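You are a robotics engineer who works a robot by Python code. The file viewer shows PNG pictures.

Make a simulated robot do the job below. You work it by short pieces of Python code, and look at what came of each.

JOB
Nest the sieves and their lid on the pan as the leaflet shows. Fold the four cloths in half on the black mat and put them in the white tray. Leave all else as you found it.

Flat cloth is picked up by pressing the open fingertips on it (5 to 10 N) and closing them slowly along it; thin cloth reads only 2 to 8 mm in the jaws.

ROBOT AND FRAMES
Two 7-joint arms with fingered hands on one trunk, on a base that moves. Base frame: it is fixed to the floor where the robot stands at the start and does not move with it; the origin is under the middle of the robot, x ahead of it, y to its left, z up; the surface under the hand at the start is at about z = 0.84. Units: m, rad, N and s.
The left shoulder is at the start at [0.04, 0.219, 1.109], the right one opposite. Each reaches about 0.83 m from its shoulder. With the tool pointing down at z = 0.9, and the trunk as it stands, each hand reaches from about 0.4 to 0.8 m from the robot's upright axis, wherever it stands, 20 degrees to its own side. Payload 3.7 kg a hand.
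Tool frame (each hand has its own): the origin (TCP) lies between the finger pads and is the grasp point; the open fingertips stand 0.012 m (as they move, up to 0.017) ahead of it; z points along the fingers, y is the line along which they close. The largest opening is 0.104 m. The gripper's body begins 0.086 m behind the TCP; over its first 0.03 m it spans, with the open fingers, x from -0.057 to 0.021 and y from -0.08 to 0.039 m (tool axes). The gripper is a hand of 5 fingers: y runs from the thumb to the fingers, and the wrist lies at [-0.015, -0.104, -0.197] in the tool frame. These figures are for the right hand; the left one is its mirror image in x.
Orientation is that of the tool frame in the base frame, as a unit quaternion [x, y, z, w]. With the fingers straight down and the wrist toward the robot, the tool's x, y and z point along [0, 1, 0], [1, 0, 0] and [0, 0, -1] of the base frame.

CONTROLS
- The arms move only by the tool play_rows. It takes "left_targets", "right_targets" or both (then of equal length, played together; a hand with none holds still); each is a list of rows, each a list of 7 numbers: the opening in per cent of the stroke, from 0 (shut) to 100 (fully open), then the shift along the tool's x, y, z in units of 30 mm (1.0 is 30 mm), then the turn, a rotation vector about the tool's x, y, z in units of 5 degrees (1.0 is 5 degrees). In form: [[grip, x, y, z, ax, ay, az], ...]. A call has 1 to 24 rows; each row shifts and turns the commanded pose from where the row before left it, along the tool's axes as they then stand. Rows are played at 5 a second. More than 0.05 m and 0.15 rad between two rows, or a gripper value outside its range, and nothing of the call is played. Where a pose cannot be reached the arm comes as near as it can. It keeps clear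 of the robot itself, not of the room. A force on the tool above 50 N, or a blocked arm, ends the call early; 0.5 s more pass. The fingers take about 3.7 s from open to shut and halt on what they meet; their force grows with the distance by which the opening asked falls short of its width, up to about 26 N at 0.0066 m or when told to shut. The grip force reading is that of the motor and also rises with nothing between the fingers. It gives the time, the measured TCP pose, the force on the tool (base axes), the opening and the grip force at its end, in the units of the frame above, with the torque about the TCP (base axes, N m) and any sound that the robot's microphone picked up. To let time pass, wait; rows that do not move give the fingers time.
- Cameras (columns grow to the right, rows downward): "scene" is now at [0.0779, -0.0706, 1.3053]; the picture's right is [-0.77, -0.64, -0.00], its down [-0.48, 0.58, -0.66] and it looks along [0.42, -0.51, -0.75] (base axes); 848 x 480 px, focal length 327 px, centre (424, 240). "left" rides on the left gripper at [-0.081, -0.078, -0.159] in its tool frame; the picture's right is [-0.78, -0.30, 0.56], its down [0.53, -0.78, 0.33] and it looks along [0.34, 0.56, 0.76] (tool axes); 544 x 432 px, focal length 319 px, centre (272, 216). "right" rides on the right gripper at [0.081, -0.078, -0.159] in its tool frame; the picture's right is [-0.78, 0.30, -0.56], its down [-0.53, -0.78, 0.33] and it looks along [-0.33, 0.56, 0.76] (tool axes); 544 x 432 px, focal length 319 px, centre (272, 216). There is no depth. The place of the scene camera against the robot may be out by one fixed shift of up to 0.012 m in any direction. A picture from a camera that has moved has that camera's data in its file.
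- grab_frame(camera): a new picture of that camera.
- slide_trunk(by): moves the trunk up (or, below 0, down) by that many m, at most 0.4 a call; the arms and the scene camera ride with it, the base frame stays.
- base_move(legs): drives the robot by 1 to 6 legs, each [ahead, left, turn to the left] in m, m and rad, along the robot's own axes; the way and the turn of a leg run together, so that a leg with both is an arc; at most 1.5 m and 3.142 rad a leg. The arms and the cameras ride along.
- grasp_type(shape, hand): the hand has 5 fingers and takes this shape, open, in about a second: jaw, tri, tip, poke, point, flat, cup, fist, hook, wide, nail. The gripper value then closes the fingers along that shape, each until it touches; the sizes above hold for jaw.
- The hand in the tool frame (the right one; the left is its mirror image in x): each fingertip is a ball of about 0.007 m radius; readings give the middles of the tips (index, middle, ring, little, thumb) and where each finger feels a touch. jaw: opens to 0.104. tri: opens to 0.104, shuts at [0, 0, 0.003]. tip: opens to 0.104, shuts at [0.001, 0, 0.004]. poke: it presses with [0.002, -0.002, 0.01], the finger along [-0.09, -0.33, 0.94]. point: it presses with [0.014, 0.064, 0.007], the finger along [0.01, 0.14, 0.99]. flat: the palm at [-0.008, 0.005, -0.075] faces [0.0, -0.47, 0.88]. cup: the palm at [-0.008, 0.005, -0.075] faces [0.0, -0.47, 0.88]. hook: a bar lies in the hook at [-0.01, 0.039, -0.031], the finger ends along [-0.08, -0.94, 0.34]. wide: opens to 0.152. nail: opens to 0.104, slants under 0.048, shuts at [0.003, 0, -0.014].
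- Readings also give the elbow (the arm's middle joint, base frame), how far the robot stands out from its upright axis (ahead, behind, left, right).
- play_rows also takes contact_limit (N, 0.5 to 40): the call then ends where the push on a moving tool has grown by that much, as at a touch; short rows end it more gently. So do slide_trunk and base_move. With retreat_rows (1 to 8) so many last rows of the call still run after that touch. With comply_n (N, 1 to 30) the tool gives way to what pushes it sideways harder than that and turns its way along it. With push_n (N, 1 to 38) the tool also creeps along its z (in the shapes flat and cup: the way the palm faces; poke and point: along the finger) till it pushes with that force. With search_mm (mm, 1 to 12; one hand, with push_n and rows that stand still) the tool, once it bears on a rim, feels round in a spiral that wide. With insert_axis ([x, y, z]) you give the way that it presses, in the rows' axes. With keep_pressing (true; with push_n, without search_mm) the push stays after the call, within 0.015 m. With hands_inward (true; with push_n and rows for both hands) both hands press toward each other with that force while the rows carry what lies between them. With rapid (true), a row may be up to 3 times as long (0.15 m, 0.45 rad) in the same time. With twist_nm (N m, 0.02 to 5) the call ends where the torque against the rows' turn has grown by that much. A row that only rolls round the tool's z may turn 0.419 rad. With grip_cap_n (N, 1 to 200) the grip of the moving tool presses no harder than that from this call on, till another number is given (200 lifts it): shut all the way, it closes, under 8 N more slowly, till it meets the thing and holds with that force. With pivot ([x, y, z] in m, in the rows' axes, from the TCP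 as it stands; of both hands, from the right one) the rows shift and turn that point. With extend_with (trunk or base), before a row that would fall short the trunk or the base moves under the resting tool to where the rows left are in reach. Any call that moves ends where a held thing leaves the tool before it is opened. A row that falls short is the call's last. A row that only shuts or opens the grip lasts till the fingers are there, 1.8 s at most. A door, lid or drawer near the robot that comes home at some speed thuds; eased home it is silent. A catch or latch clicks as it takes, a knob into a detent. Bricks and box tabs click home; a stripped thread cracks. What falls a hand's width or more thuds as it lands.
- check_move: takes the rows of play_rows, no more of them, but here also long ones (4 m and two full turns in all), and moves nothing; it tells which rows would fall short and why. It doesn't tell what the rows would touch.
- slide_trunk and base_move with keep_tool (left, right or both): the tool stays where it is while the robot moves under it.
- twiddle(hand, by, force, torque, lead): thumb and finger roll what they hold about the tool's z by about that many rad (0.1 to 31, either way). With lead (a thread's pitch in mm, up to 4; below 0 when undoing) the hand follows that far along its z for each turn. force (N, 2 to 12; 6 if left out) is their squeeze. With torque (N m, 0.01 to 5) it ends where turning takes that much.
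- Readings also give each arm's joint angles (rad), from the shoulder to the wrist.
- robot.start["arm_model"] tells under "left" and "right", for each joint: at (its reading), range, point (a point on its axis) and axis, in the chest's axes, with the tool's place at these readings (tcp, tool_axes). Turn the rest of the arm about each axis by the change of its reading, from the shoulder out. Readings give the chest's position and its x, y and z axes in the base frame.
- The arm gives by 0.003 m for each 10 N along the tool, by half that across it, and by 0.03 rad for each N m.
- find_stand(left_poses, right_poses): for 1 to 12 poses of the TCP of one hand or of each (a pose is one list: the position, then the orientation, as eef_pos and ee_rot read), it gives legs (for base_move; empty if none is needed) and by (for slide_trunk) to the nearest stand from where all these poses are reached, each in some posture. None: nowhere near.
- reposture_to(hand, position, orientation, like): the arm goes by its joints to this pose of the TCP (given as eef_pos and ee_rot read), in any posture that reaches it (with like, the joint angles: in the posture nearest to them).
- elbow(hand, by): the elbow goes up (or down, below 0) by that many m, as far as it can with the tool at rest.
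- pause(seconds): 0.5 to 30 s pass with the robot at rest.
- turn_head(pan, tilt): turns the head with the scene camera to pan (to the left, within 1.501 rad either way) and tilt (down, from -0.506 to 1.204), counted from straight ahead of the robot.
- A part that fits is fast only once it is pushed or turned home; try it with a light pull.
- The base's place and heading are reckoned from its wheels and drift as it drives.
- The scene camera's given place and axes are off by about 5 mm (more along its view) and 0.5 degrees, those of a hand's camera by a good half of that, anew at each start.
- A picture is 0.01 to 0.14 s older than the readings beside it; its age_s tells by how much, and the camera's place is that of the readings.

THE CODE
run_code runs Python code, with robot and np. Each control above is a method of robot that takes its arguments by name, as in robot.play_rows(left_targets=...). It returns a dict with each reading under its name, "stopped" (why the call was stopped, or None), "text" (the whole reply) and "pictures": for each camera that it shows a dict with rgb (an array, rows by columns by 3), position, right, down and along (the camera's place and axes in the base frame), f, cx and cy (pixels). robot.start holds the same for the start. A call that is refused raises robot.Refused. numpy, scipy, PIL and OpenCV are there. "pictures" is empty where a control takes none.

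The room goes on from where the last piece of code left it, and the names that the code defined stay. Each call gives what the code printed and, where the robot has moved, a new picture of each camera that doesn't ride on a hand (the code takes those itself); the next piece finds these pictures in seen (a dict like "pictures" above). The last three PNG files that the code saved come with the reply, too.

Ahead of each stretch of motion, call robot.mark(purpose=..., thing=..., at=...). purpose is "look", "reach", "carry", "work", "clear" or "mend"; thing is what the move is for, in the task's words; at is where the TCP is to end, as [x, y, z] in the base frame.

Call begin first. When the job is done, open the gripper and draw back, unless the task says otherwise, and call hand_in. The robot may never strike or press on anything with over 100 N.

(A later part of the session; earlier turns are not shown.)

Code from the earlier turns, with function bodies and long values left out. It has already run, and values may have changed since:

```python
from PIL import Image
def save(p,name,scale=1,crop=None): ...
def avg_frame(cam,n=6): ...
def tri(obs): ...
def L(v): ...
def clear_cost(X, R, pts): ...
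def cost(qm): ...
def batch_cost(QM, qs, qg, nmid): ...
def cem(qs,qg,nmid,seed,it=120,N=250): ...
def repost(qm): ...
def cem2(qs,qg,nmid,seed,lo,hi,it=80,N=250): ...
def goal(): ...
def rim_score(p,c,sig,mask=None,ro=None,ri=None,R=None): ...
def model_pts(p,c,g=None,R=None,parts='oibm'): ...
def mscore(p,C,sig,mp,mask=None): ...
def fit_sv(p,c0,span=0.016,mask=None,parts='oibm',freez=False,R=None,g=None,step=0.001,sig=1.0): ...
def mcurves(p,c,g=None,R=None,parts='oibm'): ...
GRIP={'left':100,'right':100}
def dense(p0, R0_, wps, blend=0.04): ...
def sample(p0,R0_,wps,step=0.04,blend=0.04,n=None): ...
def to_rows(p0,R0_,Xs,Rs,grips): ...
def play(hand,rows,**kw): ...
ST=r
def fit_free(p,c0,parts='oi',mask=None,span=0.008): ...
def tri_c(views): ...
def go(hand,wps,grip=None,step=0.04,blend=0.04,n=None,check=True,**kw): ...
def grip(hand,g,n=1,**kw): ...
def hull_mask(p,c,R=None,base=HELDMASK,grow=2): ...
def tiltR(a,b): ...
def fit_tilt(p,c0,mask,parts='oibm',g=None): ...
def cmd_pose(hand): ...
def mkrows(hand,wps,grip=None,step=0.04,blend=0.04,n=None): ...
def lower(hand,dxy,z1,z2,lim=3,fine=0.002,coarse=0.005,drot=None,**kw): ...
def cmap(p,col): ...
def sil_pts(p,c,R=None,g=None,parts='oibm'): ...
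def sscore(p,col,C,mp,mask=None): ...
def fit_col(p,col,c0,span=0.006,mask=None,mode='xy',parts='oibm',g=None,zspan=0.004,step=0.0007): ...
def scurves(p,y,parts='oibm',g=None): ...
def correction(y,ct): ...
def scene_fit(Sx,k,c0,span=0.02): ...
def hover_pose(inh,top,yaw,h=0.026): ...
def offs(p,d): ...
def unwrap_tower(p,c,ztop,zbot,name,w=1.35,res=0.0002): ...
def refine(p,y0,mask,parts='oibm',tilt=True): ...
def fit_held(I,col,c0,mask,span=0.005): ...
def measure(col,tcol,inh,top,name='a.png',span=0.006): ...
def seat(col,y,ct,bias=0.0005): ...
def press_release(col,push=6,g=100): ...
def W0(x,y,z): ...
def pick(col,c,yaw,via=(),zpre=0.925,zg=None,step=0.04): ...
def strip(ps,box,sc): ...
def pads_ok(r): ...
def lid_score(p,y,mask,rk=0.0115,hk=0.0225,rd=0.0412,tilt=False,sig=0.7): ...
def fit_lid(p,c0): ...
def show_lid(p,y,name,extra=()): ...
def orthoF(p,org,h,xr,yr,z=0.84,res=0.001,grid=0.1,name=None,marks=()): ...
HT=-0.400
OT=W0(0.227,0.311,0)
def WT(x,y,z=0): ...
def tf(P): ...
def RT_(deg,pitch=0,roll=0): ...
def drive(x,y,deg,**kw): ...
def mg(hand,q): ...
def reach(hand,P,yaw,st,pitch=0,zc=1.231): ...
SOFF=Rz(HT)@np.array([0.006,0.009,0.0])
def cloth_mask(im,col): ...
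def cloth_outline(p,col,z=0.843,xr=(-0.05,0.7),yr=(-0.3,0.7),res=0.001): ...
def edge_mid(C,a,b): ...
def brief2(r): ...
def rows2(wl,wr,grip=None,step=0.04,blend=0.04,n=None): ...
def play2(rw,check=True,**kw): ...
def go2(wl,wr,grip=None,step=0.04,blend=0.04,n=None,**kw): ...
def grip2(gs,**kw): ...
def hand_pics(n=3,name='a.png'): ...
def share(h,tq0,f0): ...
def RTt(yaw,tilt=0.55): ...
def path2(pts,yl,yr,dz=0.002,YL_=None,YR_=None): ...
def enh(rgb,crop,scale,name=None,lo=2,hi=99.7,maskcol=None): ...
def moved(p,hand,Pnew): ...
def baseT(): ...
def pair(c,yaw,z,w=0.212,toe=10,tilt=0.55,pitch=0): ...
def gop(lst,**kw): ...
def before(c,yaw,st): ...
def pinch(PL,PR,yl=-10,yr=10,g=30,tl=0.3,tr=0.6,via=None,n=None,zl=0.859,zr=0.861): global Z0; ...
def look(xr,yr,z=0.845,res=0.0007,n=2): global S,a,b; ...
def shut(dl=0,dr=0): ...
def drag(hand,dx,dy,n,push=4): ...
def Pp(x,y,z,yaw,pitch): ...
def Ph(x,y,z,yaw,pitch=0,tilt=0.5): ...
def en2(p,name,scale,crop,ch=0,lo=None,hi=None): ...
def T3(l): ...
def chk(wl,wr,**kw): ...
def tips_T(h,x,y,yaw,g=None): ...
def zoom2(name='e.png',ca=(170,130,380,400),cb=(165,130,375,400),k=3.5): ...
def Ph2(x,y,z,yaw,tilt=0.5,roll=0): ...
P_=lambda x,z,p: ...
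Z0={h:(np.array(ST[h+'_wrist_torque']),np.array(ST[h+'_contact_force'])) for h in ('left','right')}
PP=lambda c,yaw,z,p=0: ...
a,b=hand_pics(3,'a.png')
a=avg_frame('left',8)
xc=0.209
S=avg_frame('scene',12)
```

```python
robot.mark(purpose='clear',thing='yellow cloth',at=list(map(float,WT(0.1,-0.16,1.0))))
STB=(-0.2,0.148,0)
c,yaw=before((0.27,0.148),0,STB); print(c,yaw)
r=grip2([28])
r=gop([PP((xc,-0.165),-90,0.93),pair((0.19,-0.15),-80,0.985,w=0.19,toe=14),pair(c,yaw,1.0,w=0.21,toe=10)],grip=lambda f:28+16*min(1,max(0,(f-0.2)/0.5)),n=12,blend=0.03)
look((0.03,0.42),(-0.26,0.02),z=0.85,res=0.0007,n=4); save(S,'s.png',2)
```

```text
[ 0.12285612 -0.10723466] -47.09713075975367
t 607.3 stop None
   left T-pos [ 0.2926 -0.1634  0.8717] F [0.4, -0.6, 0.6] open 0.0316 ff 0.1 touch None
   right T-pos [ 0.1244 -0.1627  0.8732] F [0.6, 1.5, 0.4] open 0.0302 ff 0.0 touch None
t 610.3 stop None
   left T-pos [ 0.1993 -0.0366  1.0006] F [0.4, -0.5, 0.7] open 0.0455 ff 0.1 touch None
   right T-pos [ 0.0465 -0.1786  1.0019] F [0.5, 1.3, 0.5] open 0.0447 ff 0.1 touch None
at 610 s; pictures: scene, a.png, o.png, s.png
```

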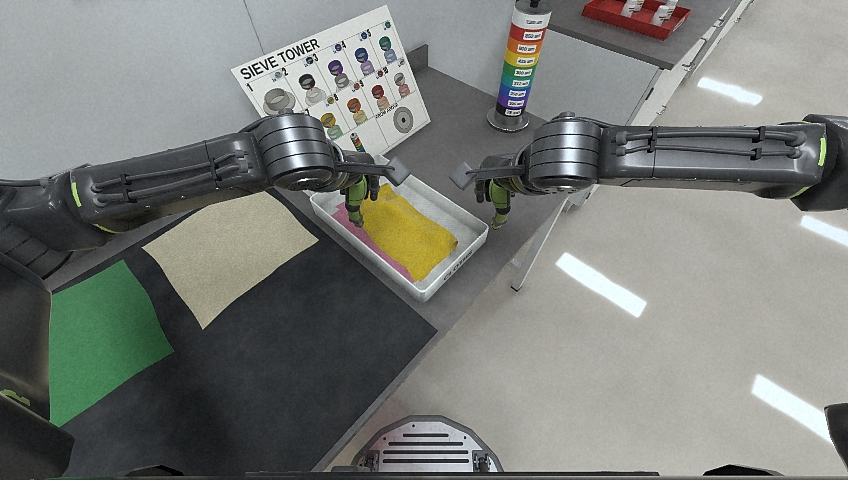

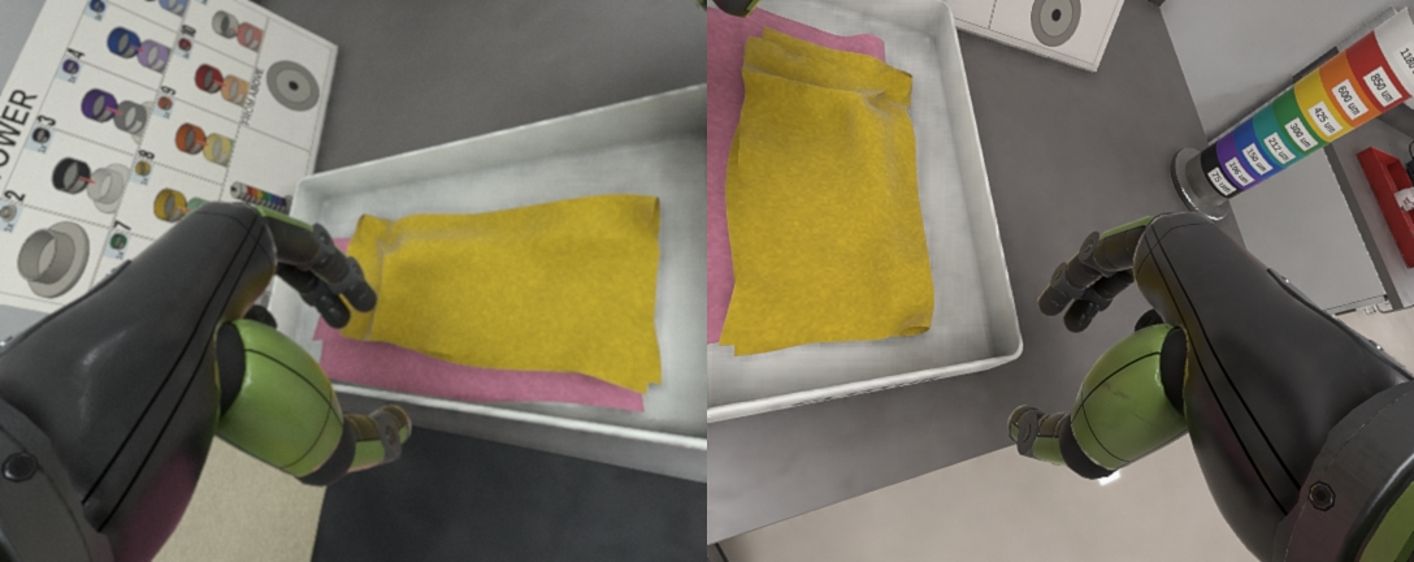

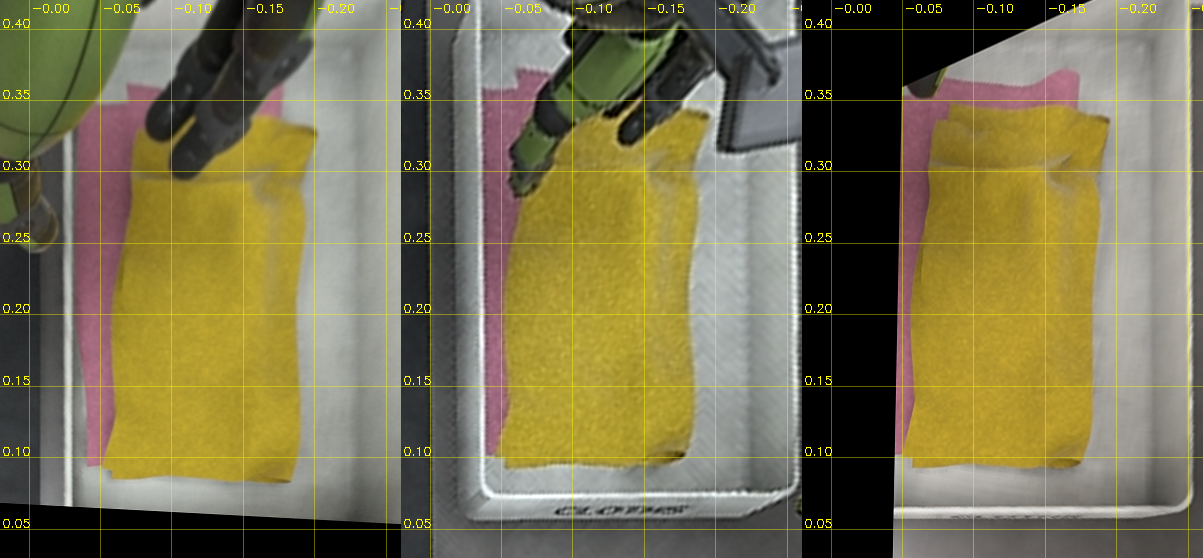

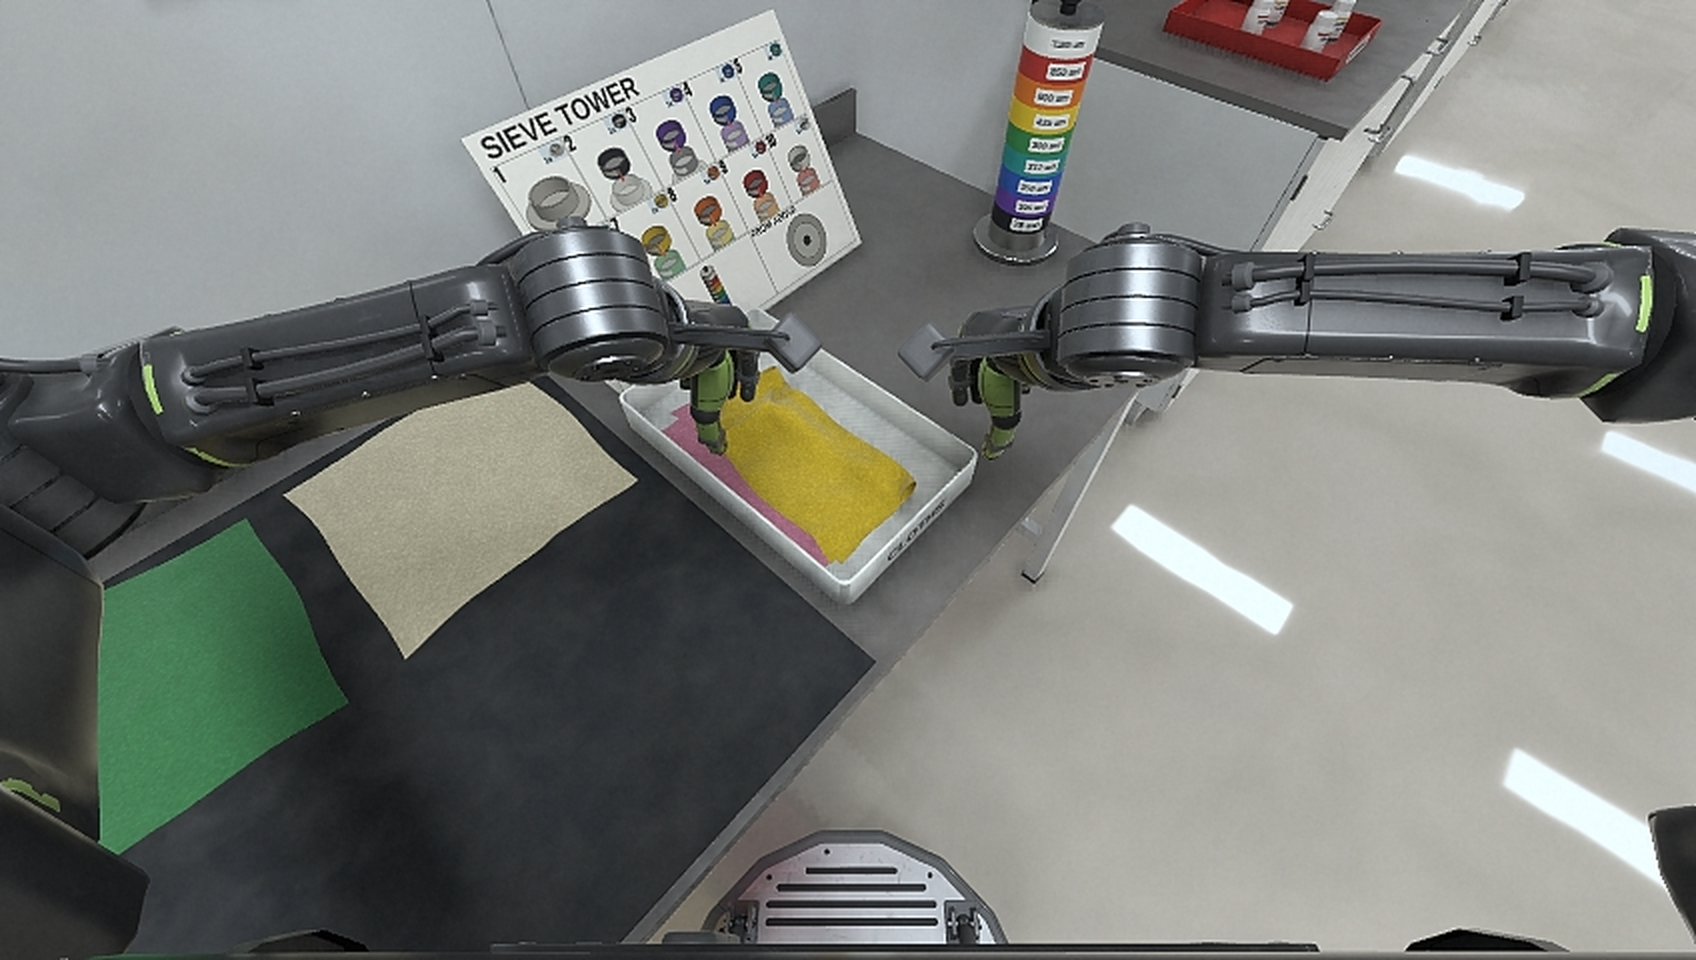

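```python
robot.mark(purpose='reach',thing='beige cloth',at=list(map(float,WT(0.455,0.045,0.861))))
S_old=S
r=drive(*STB); brief2(r)
a,b=hand_pics(3,'a.png'); S=avg_frame('scene',3); save(S,'s.png',2)
```

```text
leg [ 0.034 -0.085  0.822]
t 612.9 None at [-0.203  0.15   0.   ] 0.2
t 612.9 stop None
   left T-pos [0.2674 0.2564 1.0006] F [0.5, 0.1, 0.7] open 0.0455 ff 0.0 touch None
   right T-pos [0.2686 0.0462 1.0019] F [-0.7, 0.8, 0.6] open 0.0447 ff 0.0 touch None
at 613 s; pictures: scene, a.png, s.png
```

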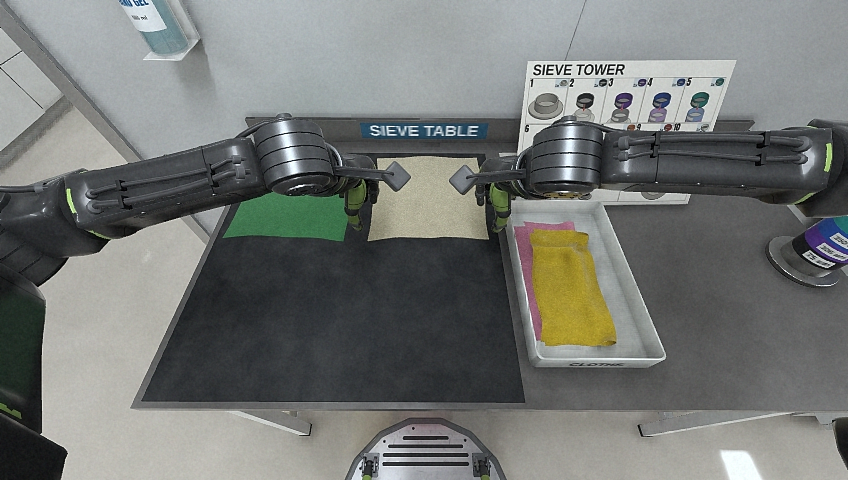

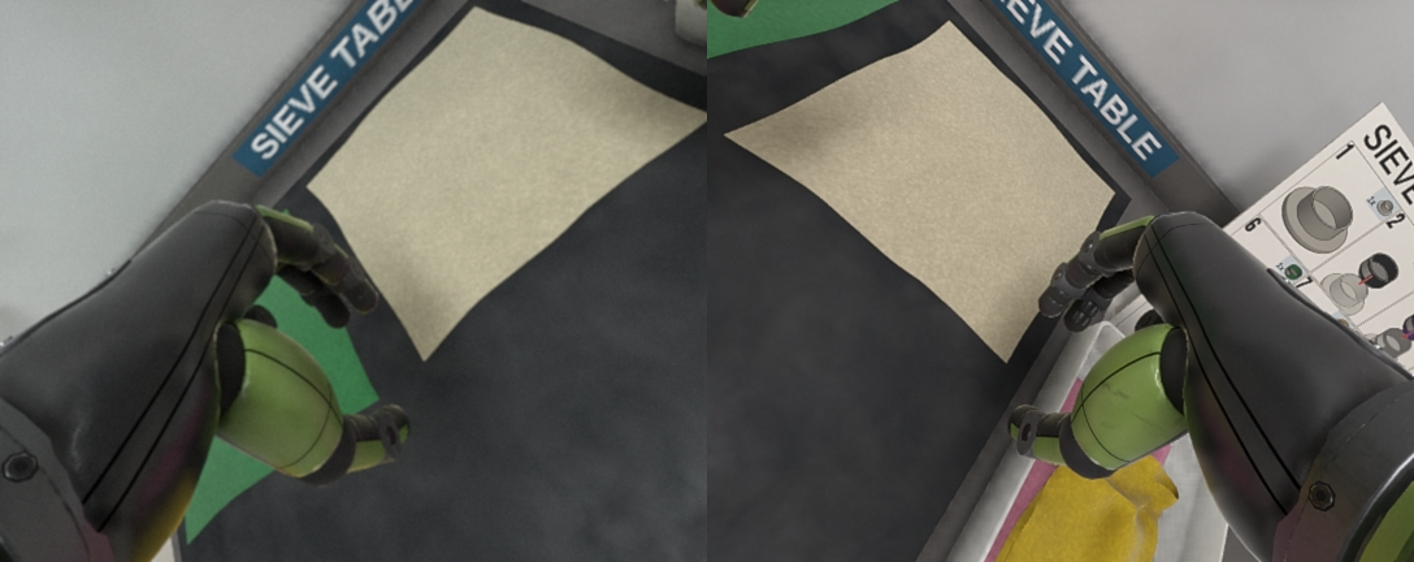

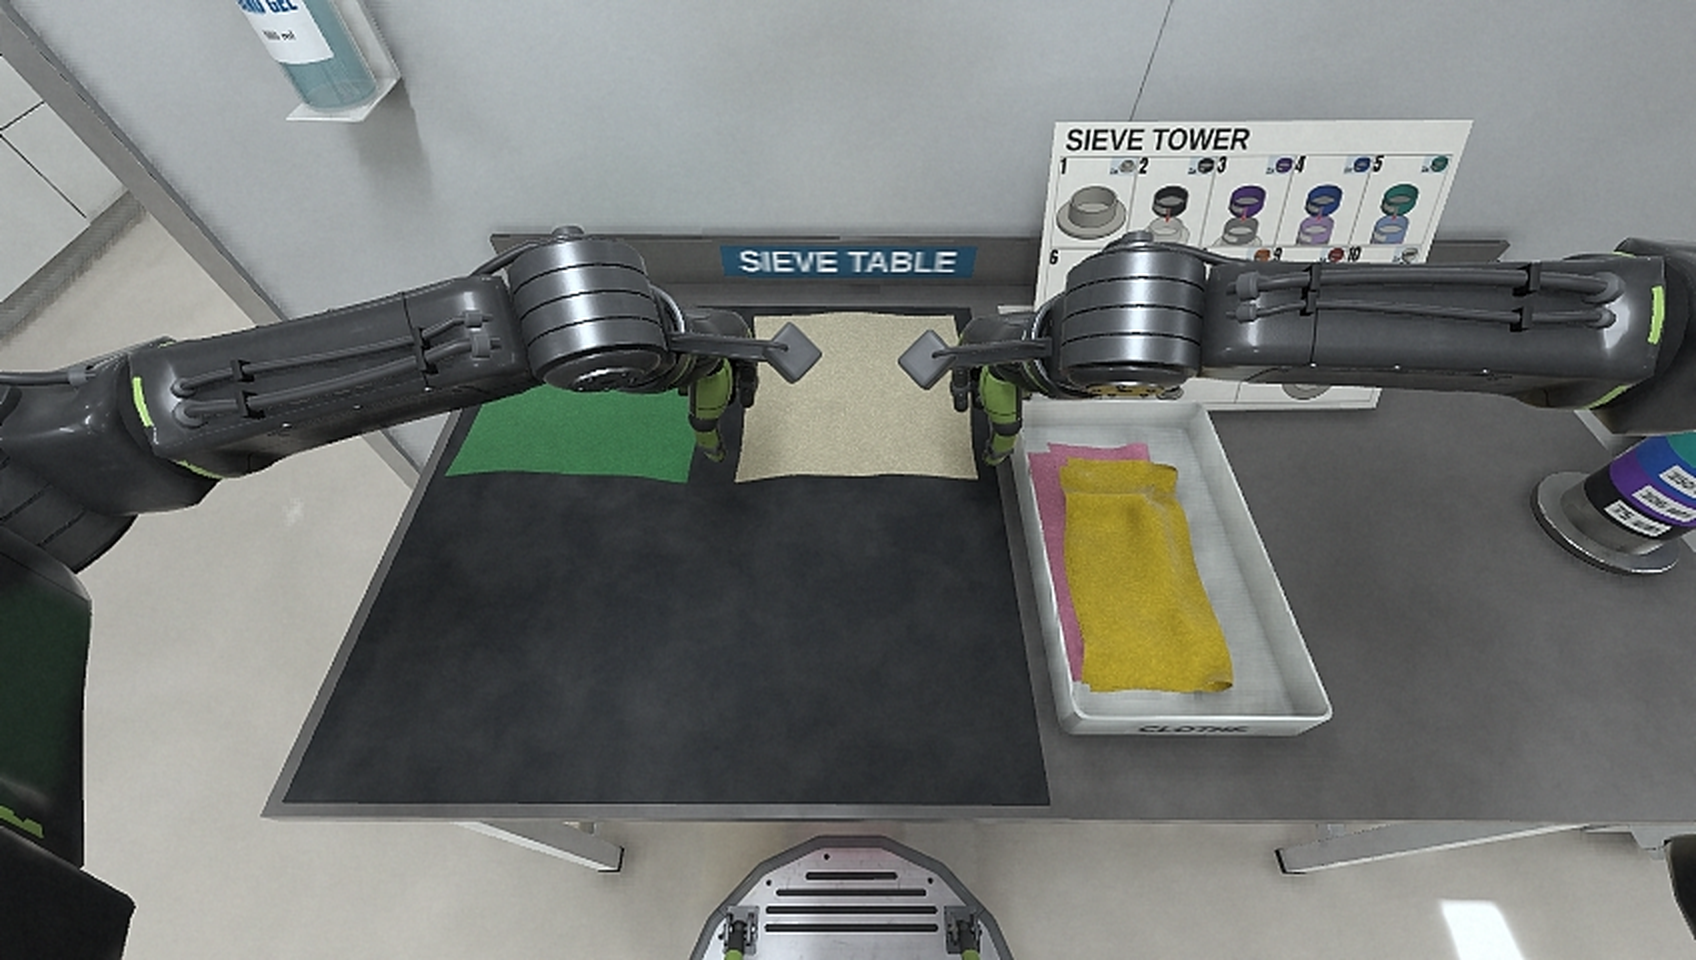

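```python
So=offs(S,SOFF)
print('leaflet TL',tf(tri([(So,1056/2,121/2),(offs(S_old,SOFF),462/2,139/2),(b,(1383-707)/1.3,102/1.3)])).round(3))
Image.fromarray(np.hstack([orthoF(p,OT,HT,(0.29,0.63),(-0.04,0.32),z=0.846,res=0.0006,grid=0.05) for p in (a,So,b)])).save('o.png')
```

```text
leaflet TL [ 0.58  -0.046  1.099]
at 613 s; pictures: o.png
```

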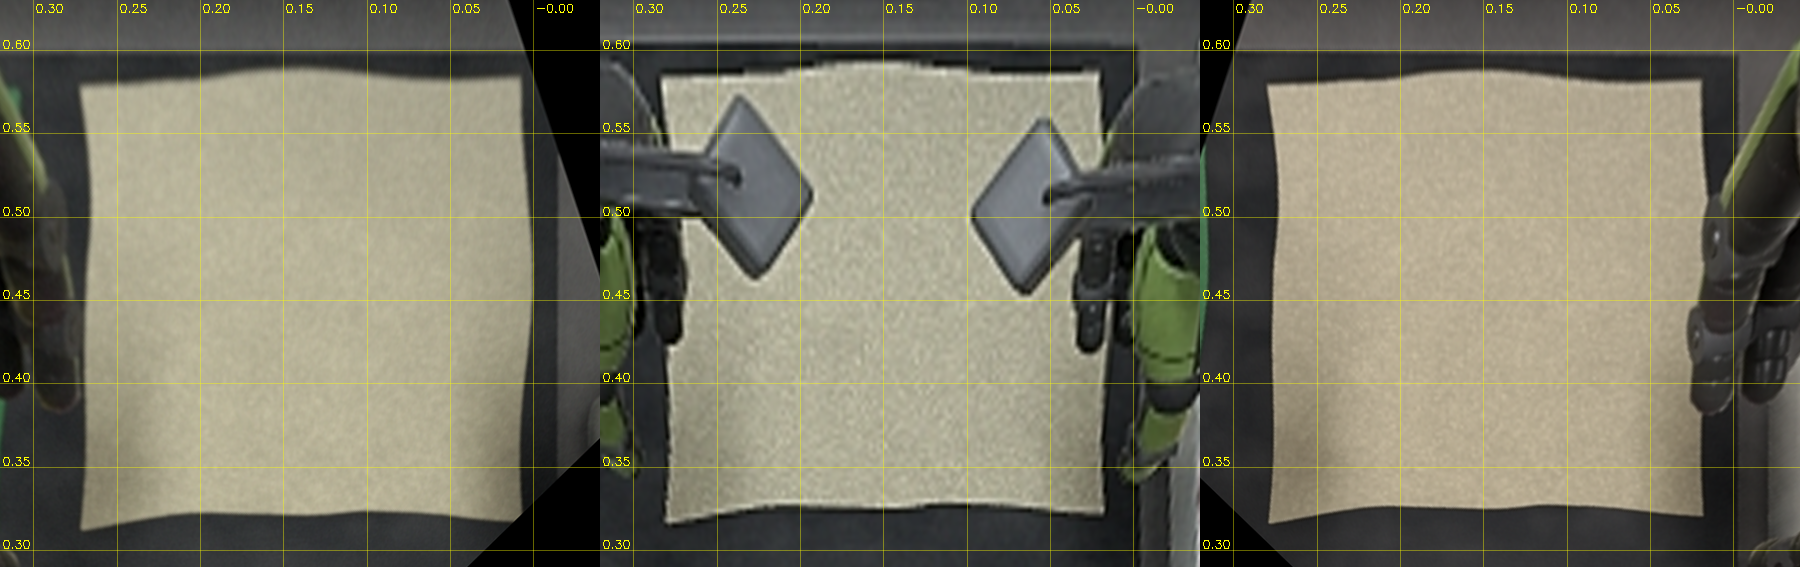

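```python
r=go2([Ph2(0.43,0.244,0.965,-10,0.1,-0.5)],[Ph2(0.435,0.040,0.967,10,0.5,0)],n=7)
a,b=hand_pics(4,'a.png')
Image.fromarray(np.hstack([orthoF(p,OT,HT,(0.29,0.63),(-0.04,0.32),z=0.846,res=0.0005,grid=0.05) for p in (a,b)])).save('o.png')
```

```text
t 615.2 stop None
   left T-pos [0.4305 0.2434 0.9647] F [0.8, -0.1, 0.8] open 0.0455 ff 0.1 touch None
   right T-pos [0.4352 0.0404 0.9669] F [-0.8, 1.2, 0.6] open 0.0447 ff 0.1 touch None
at 615 s; pictures: scene, a.png, o.png
```

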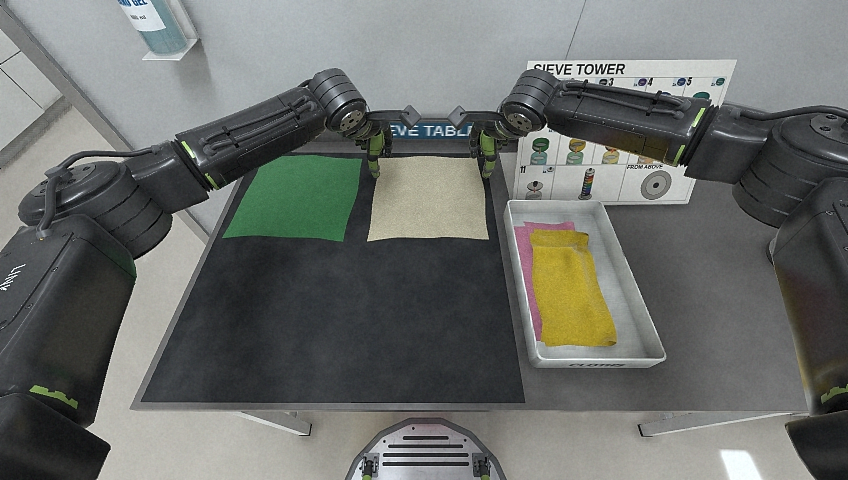

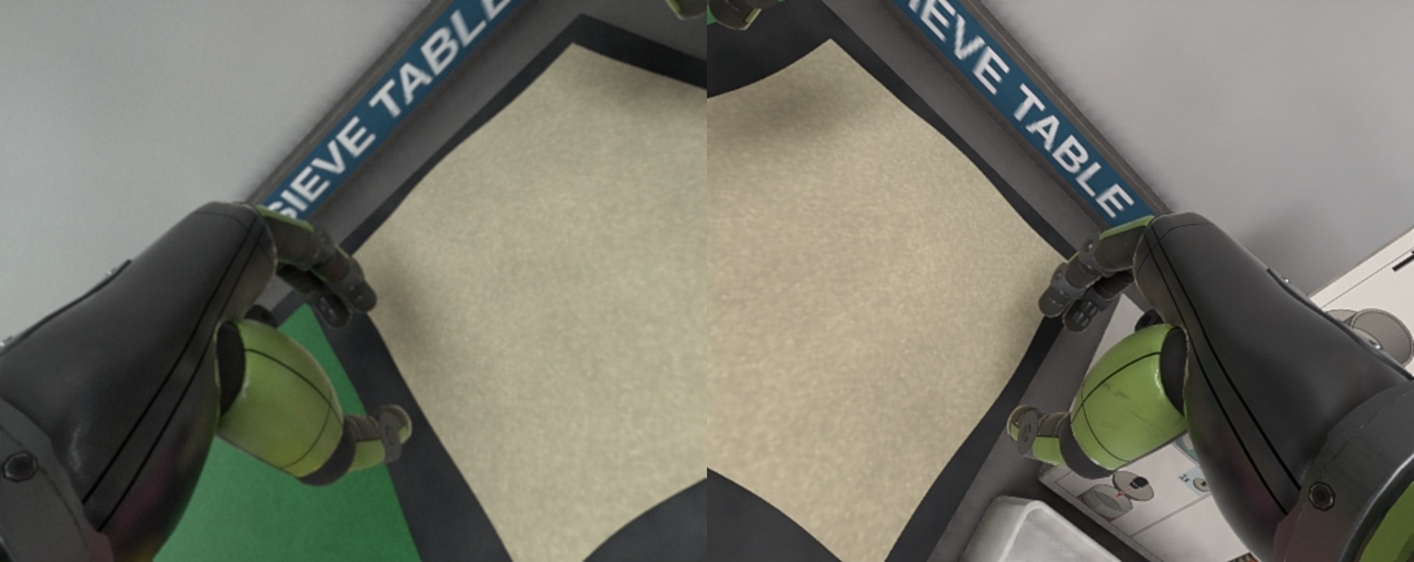

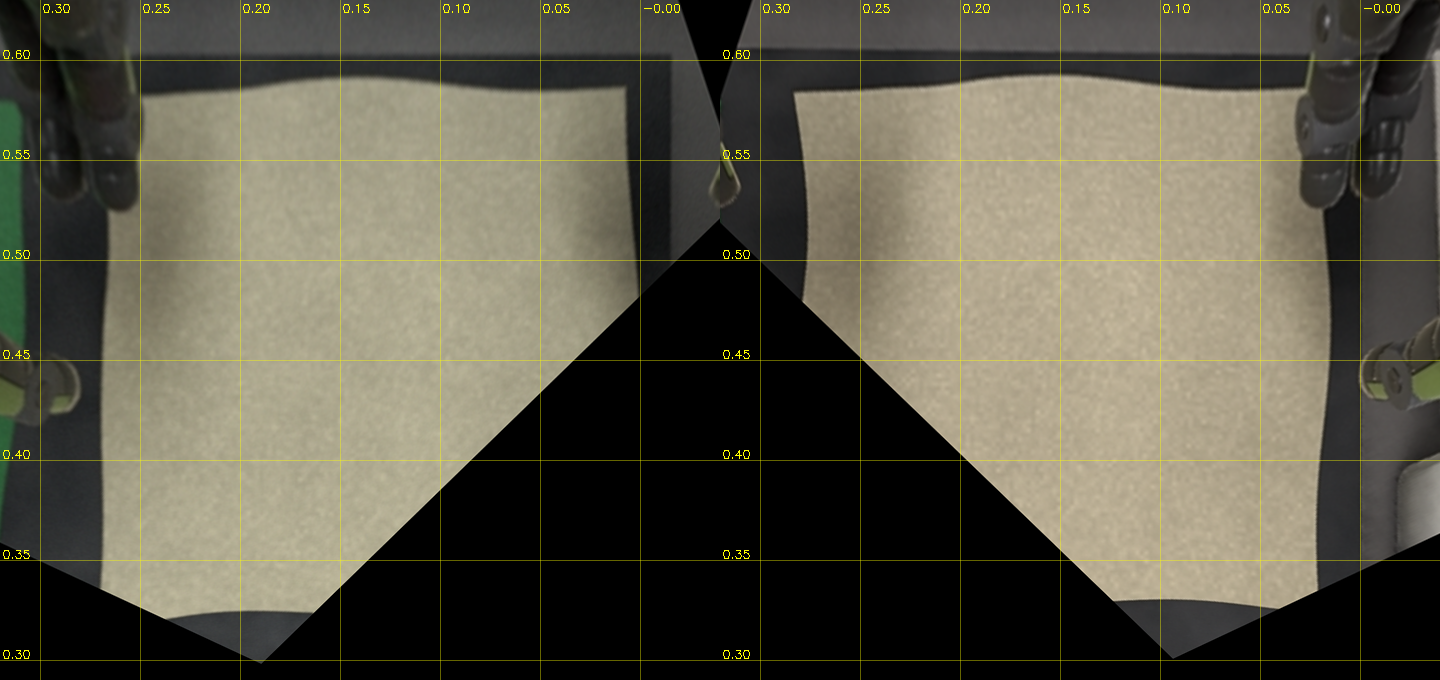

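```python
def pinch2(PL,PR,yl=-10,yr=10,g=44,tl=0.0,tr=0.5,rl=-0.5,rr=0.0,n=6):
    global Z0
    wl=[Ph2(*PL,0.885,yl,tl,rl),Ph2(*PL,0.858,yl,tl,rl)]; wr=[Ph2(*PR,0.887,yr,tr,rr),Ph2(*PR,0.860,yr,tr,rr)]
    r=go2(wl,wr,grip=g,n=n,blend=0.015)
    Z0={h:(np.array(ST[h+'_wrist_torque']),np.array(ST[h+'_contact_force'])) for h in ('left','right')}
    r=grip2([g]*4,push_n=8); print([share(h,*Z0[h]) for h in Z0])
pinch2((0.450,0.243),(0.455,0.042))
```

```text
t 617.4 stop None
   left T-pos [0.4504 0.2428 0.8588] F [0.5, 0.0, 0.9] open 0.0455 ff 0.0 touch None
   right T-pos [0.4552 0.0423 0.8609] F [-0.8, 1.2, 0.8] open 0.0447 ff 0.2 touch None
t 618.7 stop None
   left T-pos [0.4504 0.2422 0.8558] F [0.4, 1.0, 9.9] open 0.0444 ff 0.1 touch [None, None, None, None, [-0.0023, -0.0349, 0.012]]
   right T-pos [0.4557 0.0428 0.8578] F [-1.7, 1.2, 7.9] open 0.0452 ff 0.0 touch None
[(np.float64(9.0), array([-0.0023, -0.0036])), (np.float64(7.1), array([0.0004, 0.0331]))]
at 619 s; pictures: scene
```

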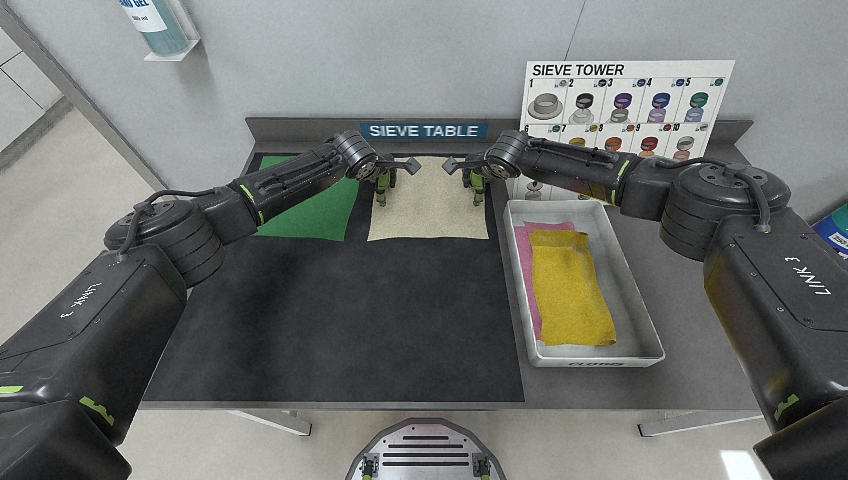

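```python
def level(dl,dr):
    r=play2(dict(left=[[GRIP['left'],0,0,0,dl/5,0,0],[GRIP['left'],0,0,0,0,0,0]],right=[[GRIP['right'],0,0,0,dr/5,0,0],[GRIP['right'],0,0,0,0,0,0]]),check=False,push_n=8)
    s=[share(h,*Z0[h]) for h in ('left','right')]; print(s); return s
s=level(0,-0.8)
if all(x[1][1]<0.012 for x in s):
    r=shut(0,0); a,b=hand_pics(3,'a.png')
```

```text
t 619.6 stop None
   left T-pos [0.4509 0.2422 0.8555] F [0.6, 0.8, 6.8] open 0.0458 ff 0.1 touch None
   right T-pos [0.4554 0.0428 0.8581] F [-0.5, 1.1, 9.3] open 0.0458 ff 0.0 touch None
[(np.float64(5.9), array([-0.004 ,  0.0307])), (np.float64(8.5), array([ 0.0035, -0.0375]))]
at 620 s; pictures: scene
```

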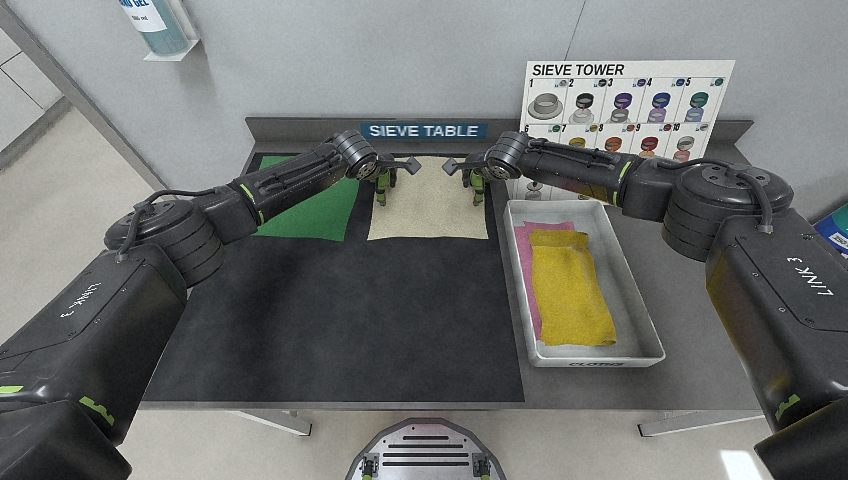

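```python
r=shut(-0.25,0.35); a,b=hand_pics(3,'a.png')
```

```text
t 622.7 stop None
   left T-pos [0.4506 0.2421 0.8544] F [-0.1, 0.9, 7.0] open 0.0 ff 26.1 touch None
   right T-pos [0.4552 0.0442 0.8583] F [-1.1, 2.3, 7.4] open 0.0 ff 25.7 touch None
[array([-0.0009, -0.0075, -0.0132]), array([ 0.001 ,  0.0056, -0.0091])]
at 623 s; pictures: scene, a.png
```

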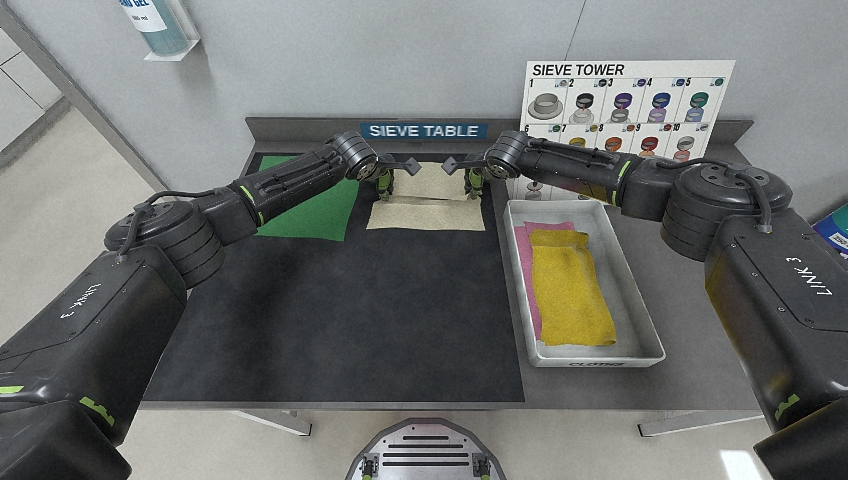

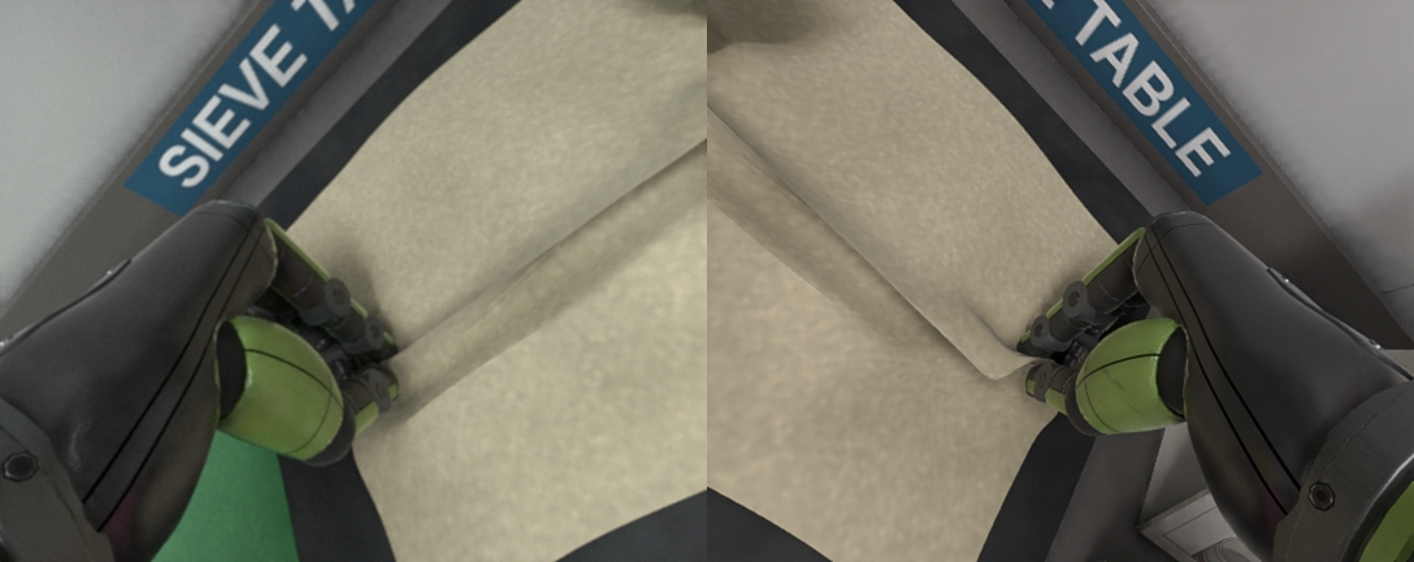

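```python
look((0.30,0.62),(-0.02,0.31),z=0.846,res=0.00055,n=4); zoom2(ca=(190,170,400,400),cb=(145,170,355,400)); print(np.round(ST['left_fingertips'],4))
```

```text
[[-0.0095 -0.0009  0.0026]
 [ 0.0103 -0.0075 -0.0001]
 [ 0.0253 -0.0076 -0.0618]
 [ 0.036  -0.0072 -0.067 ]
 [-0.0032 -0.0132  0.001 ]]
at 623 s; pictures: a.png, o.png, e.png
```

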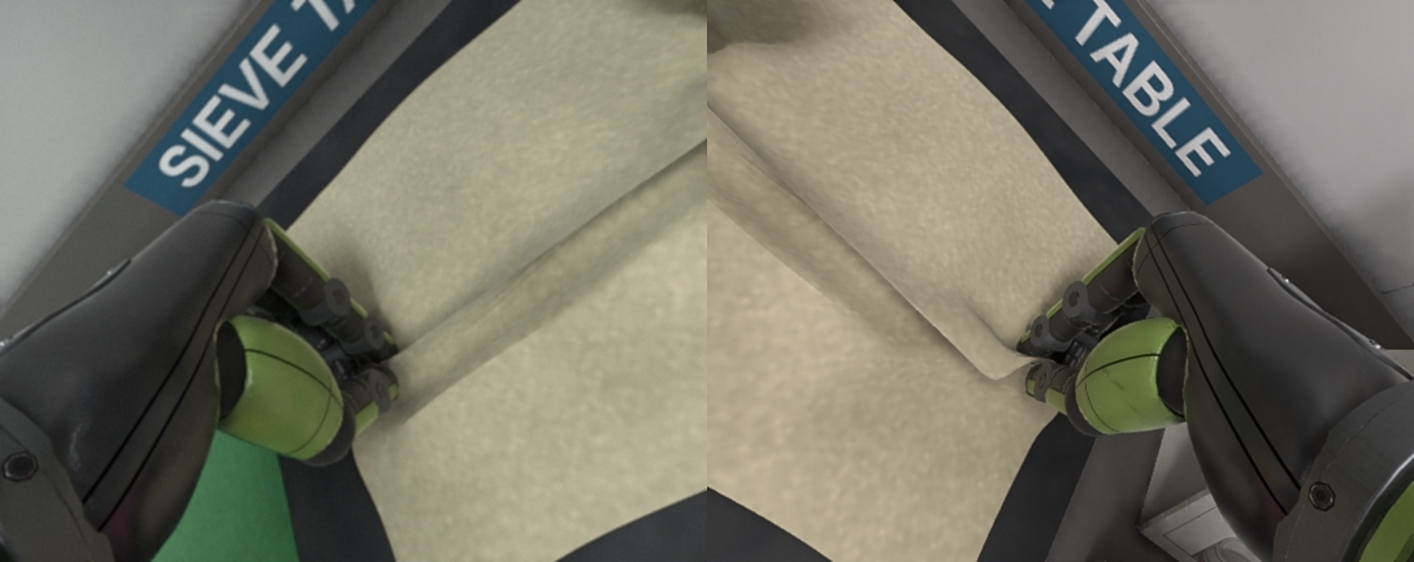

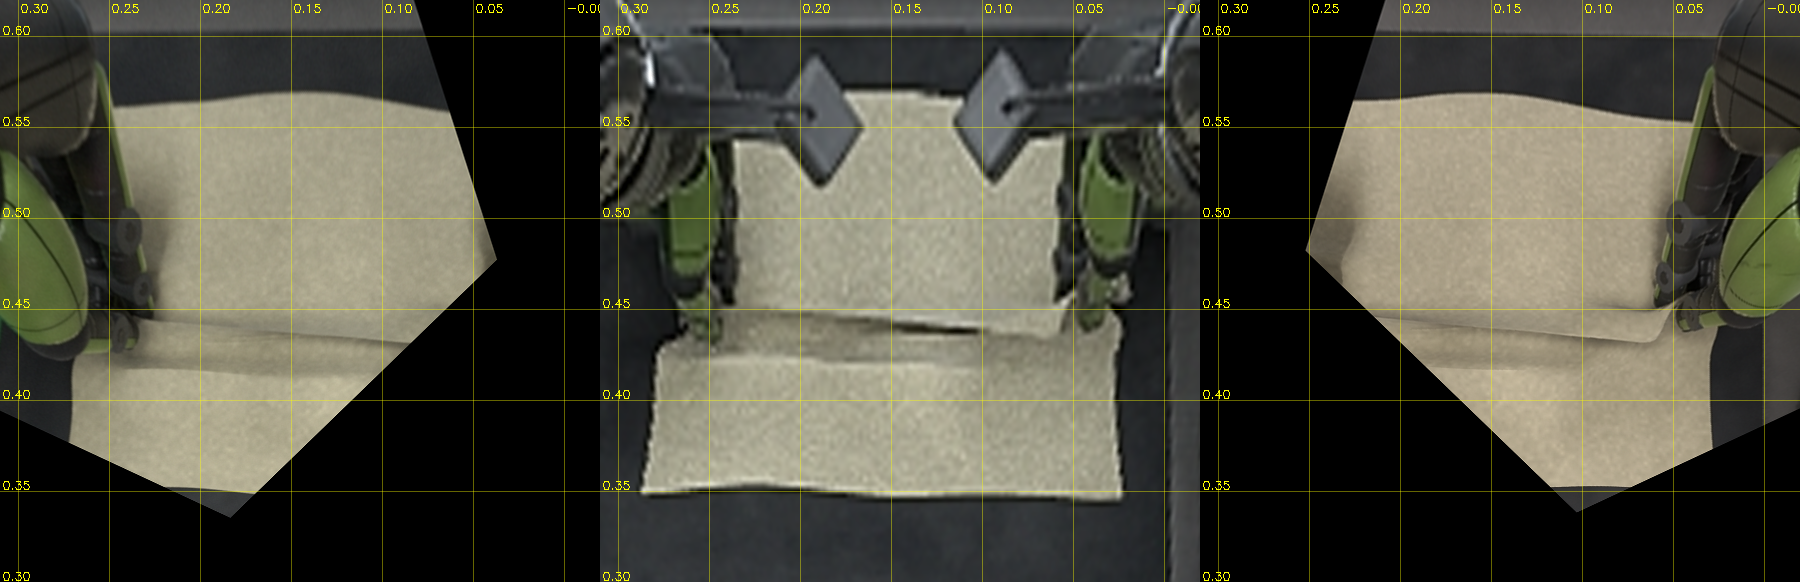

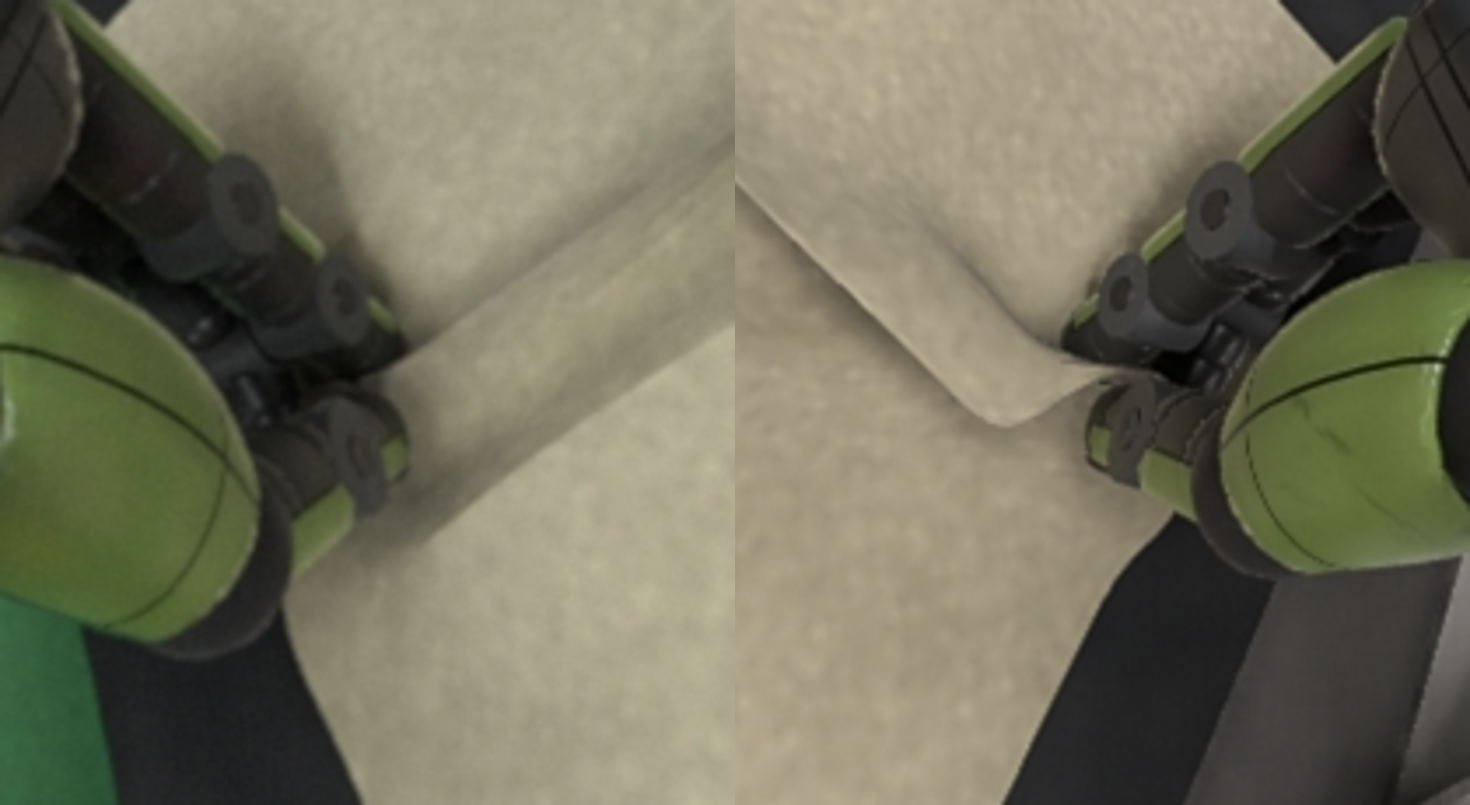

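```python
robot.mark(purpose='work',thing='beige cloth',at=list(map(float,WT(0.19,0.065,0.863))))
W=0.199
PP=lambda c,yaw,z,p=0,toe=11: pair(c,yaw,z,w=W,toe=toe,tilt=0.3,pitch=p)
r=gop([PP((0.452,0.144),0,0.93,3),PP((0.45,0.16),0,0.995,12)],n=8,blend=0.02)
print([np.round(np.array(r[h+'_fingertips'])[[0,1,4],1],4) for h in ('left','right')])
a,b=hand_pics(3,'a.png'); S=avg_frame('scene',3); save(S,'s.png',7,(340,110,510,245))
```

```text
t 625.3 stop None
   left T-pos [0.4501 0.2598 0.9954] F [0.7, -0.6, 0.9] open 0.0 ff 25.8 touch None
   right T-pos [0.4494 0.0607 0.9968] F [-0.8, 1.5, 0.5] open 0.0 ff 25.8 touch None
[array([ 0.0004, -0.0116, -0.0116]), array([ 0.001 ,  0.0056, -0.0091])]
at 626 s; pictures: scene, a.png, s.png
```

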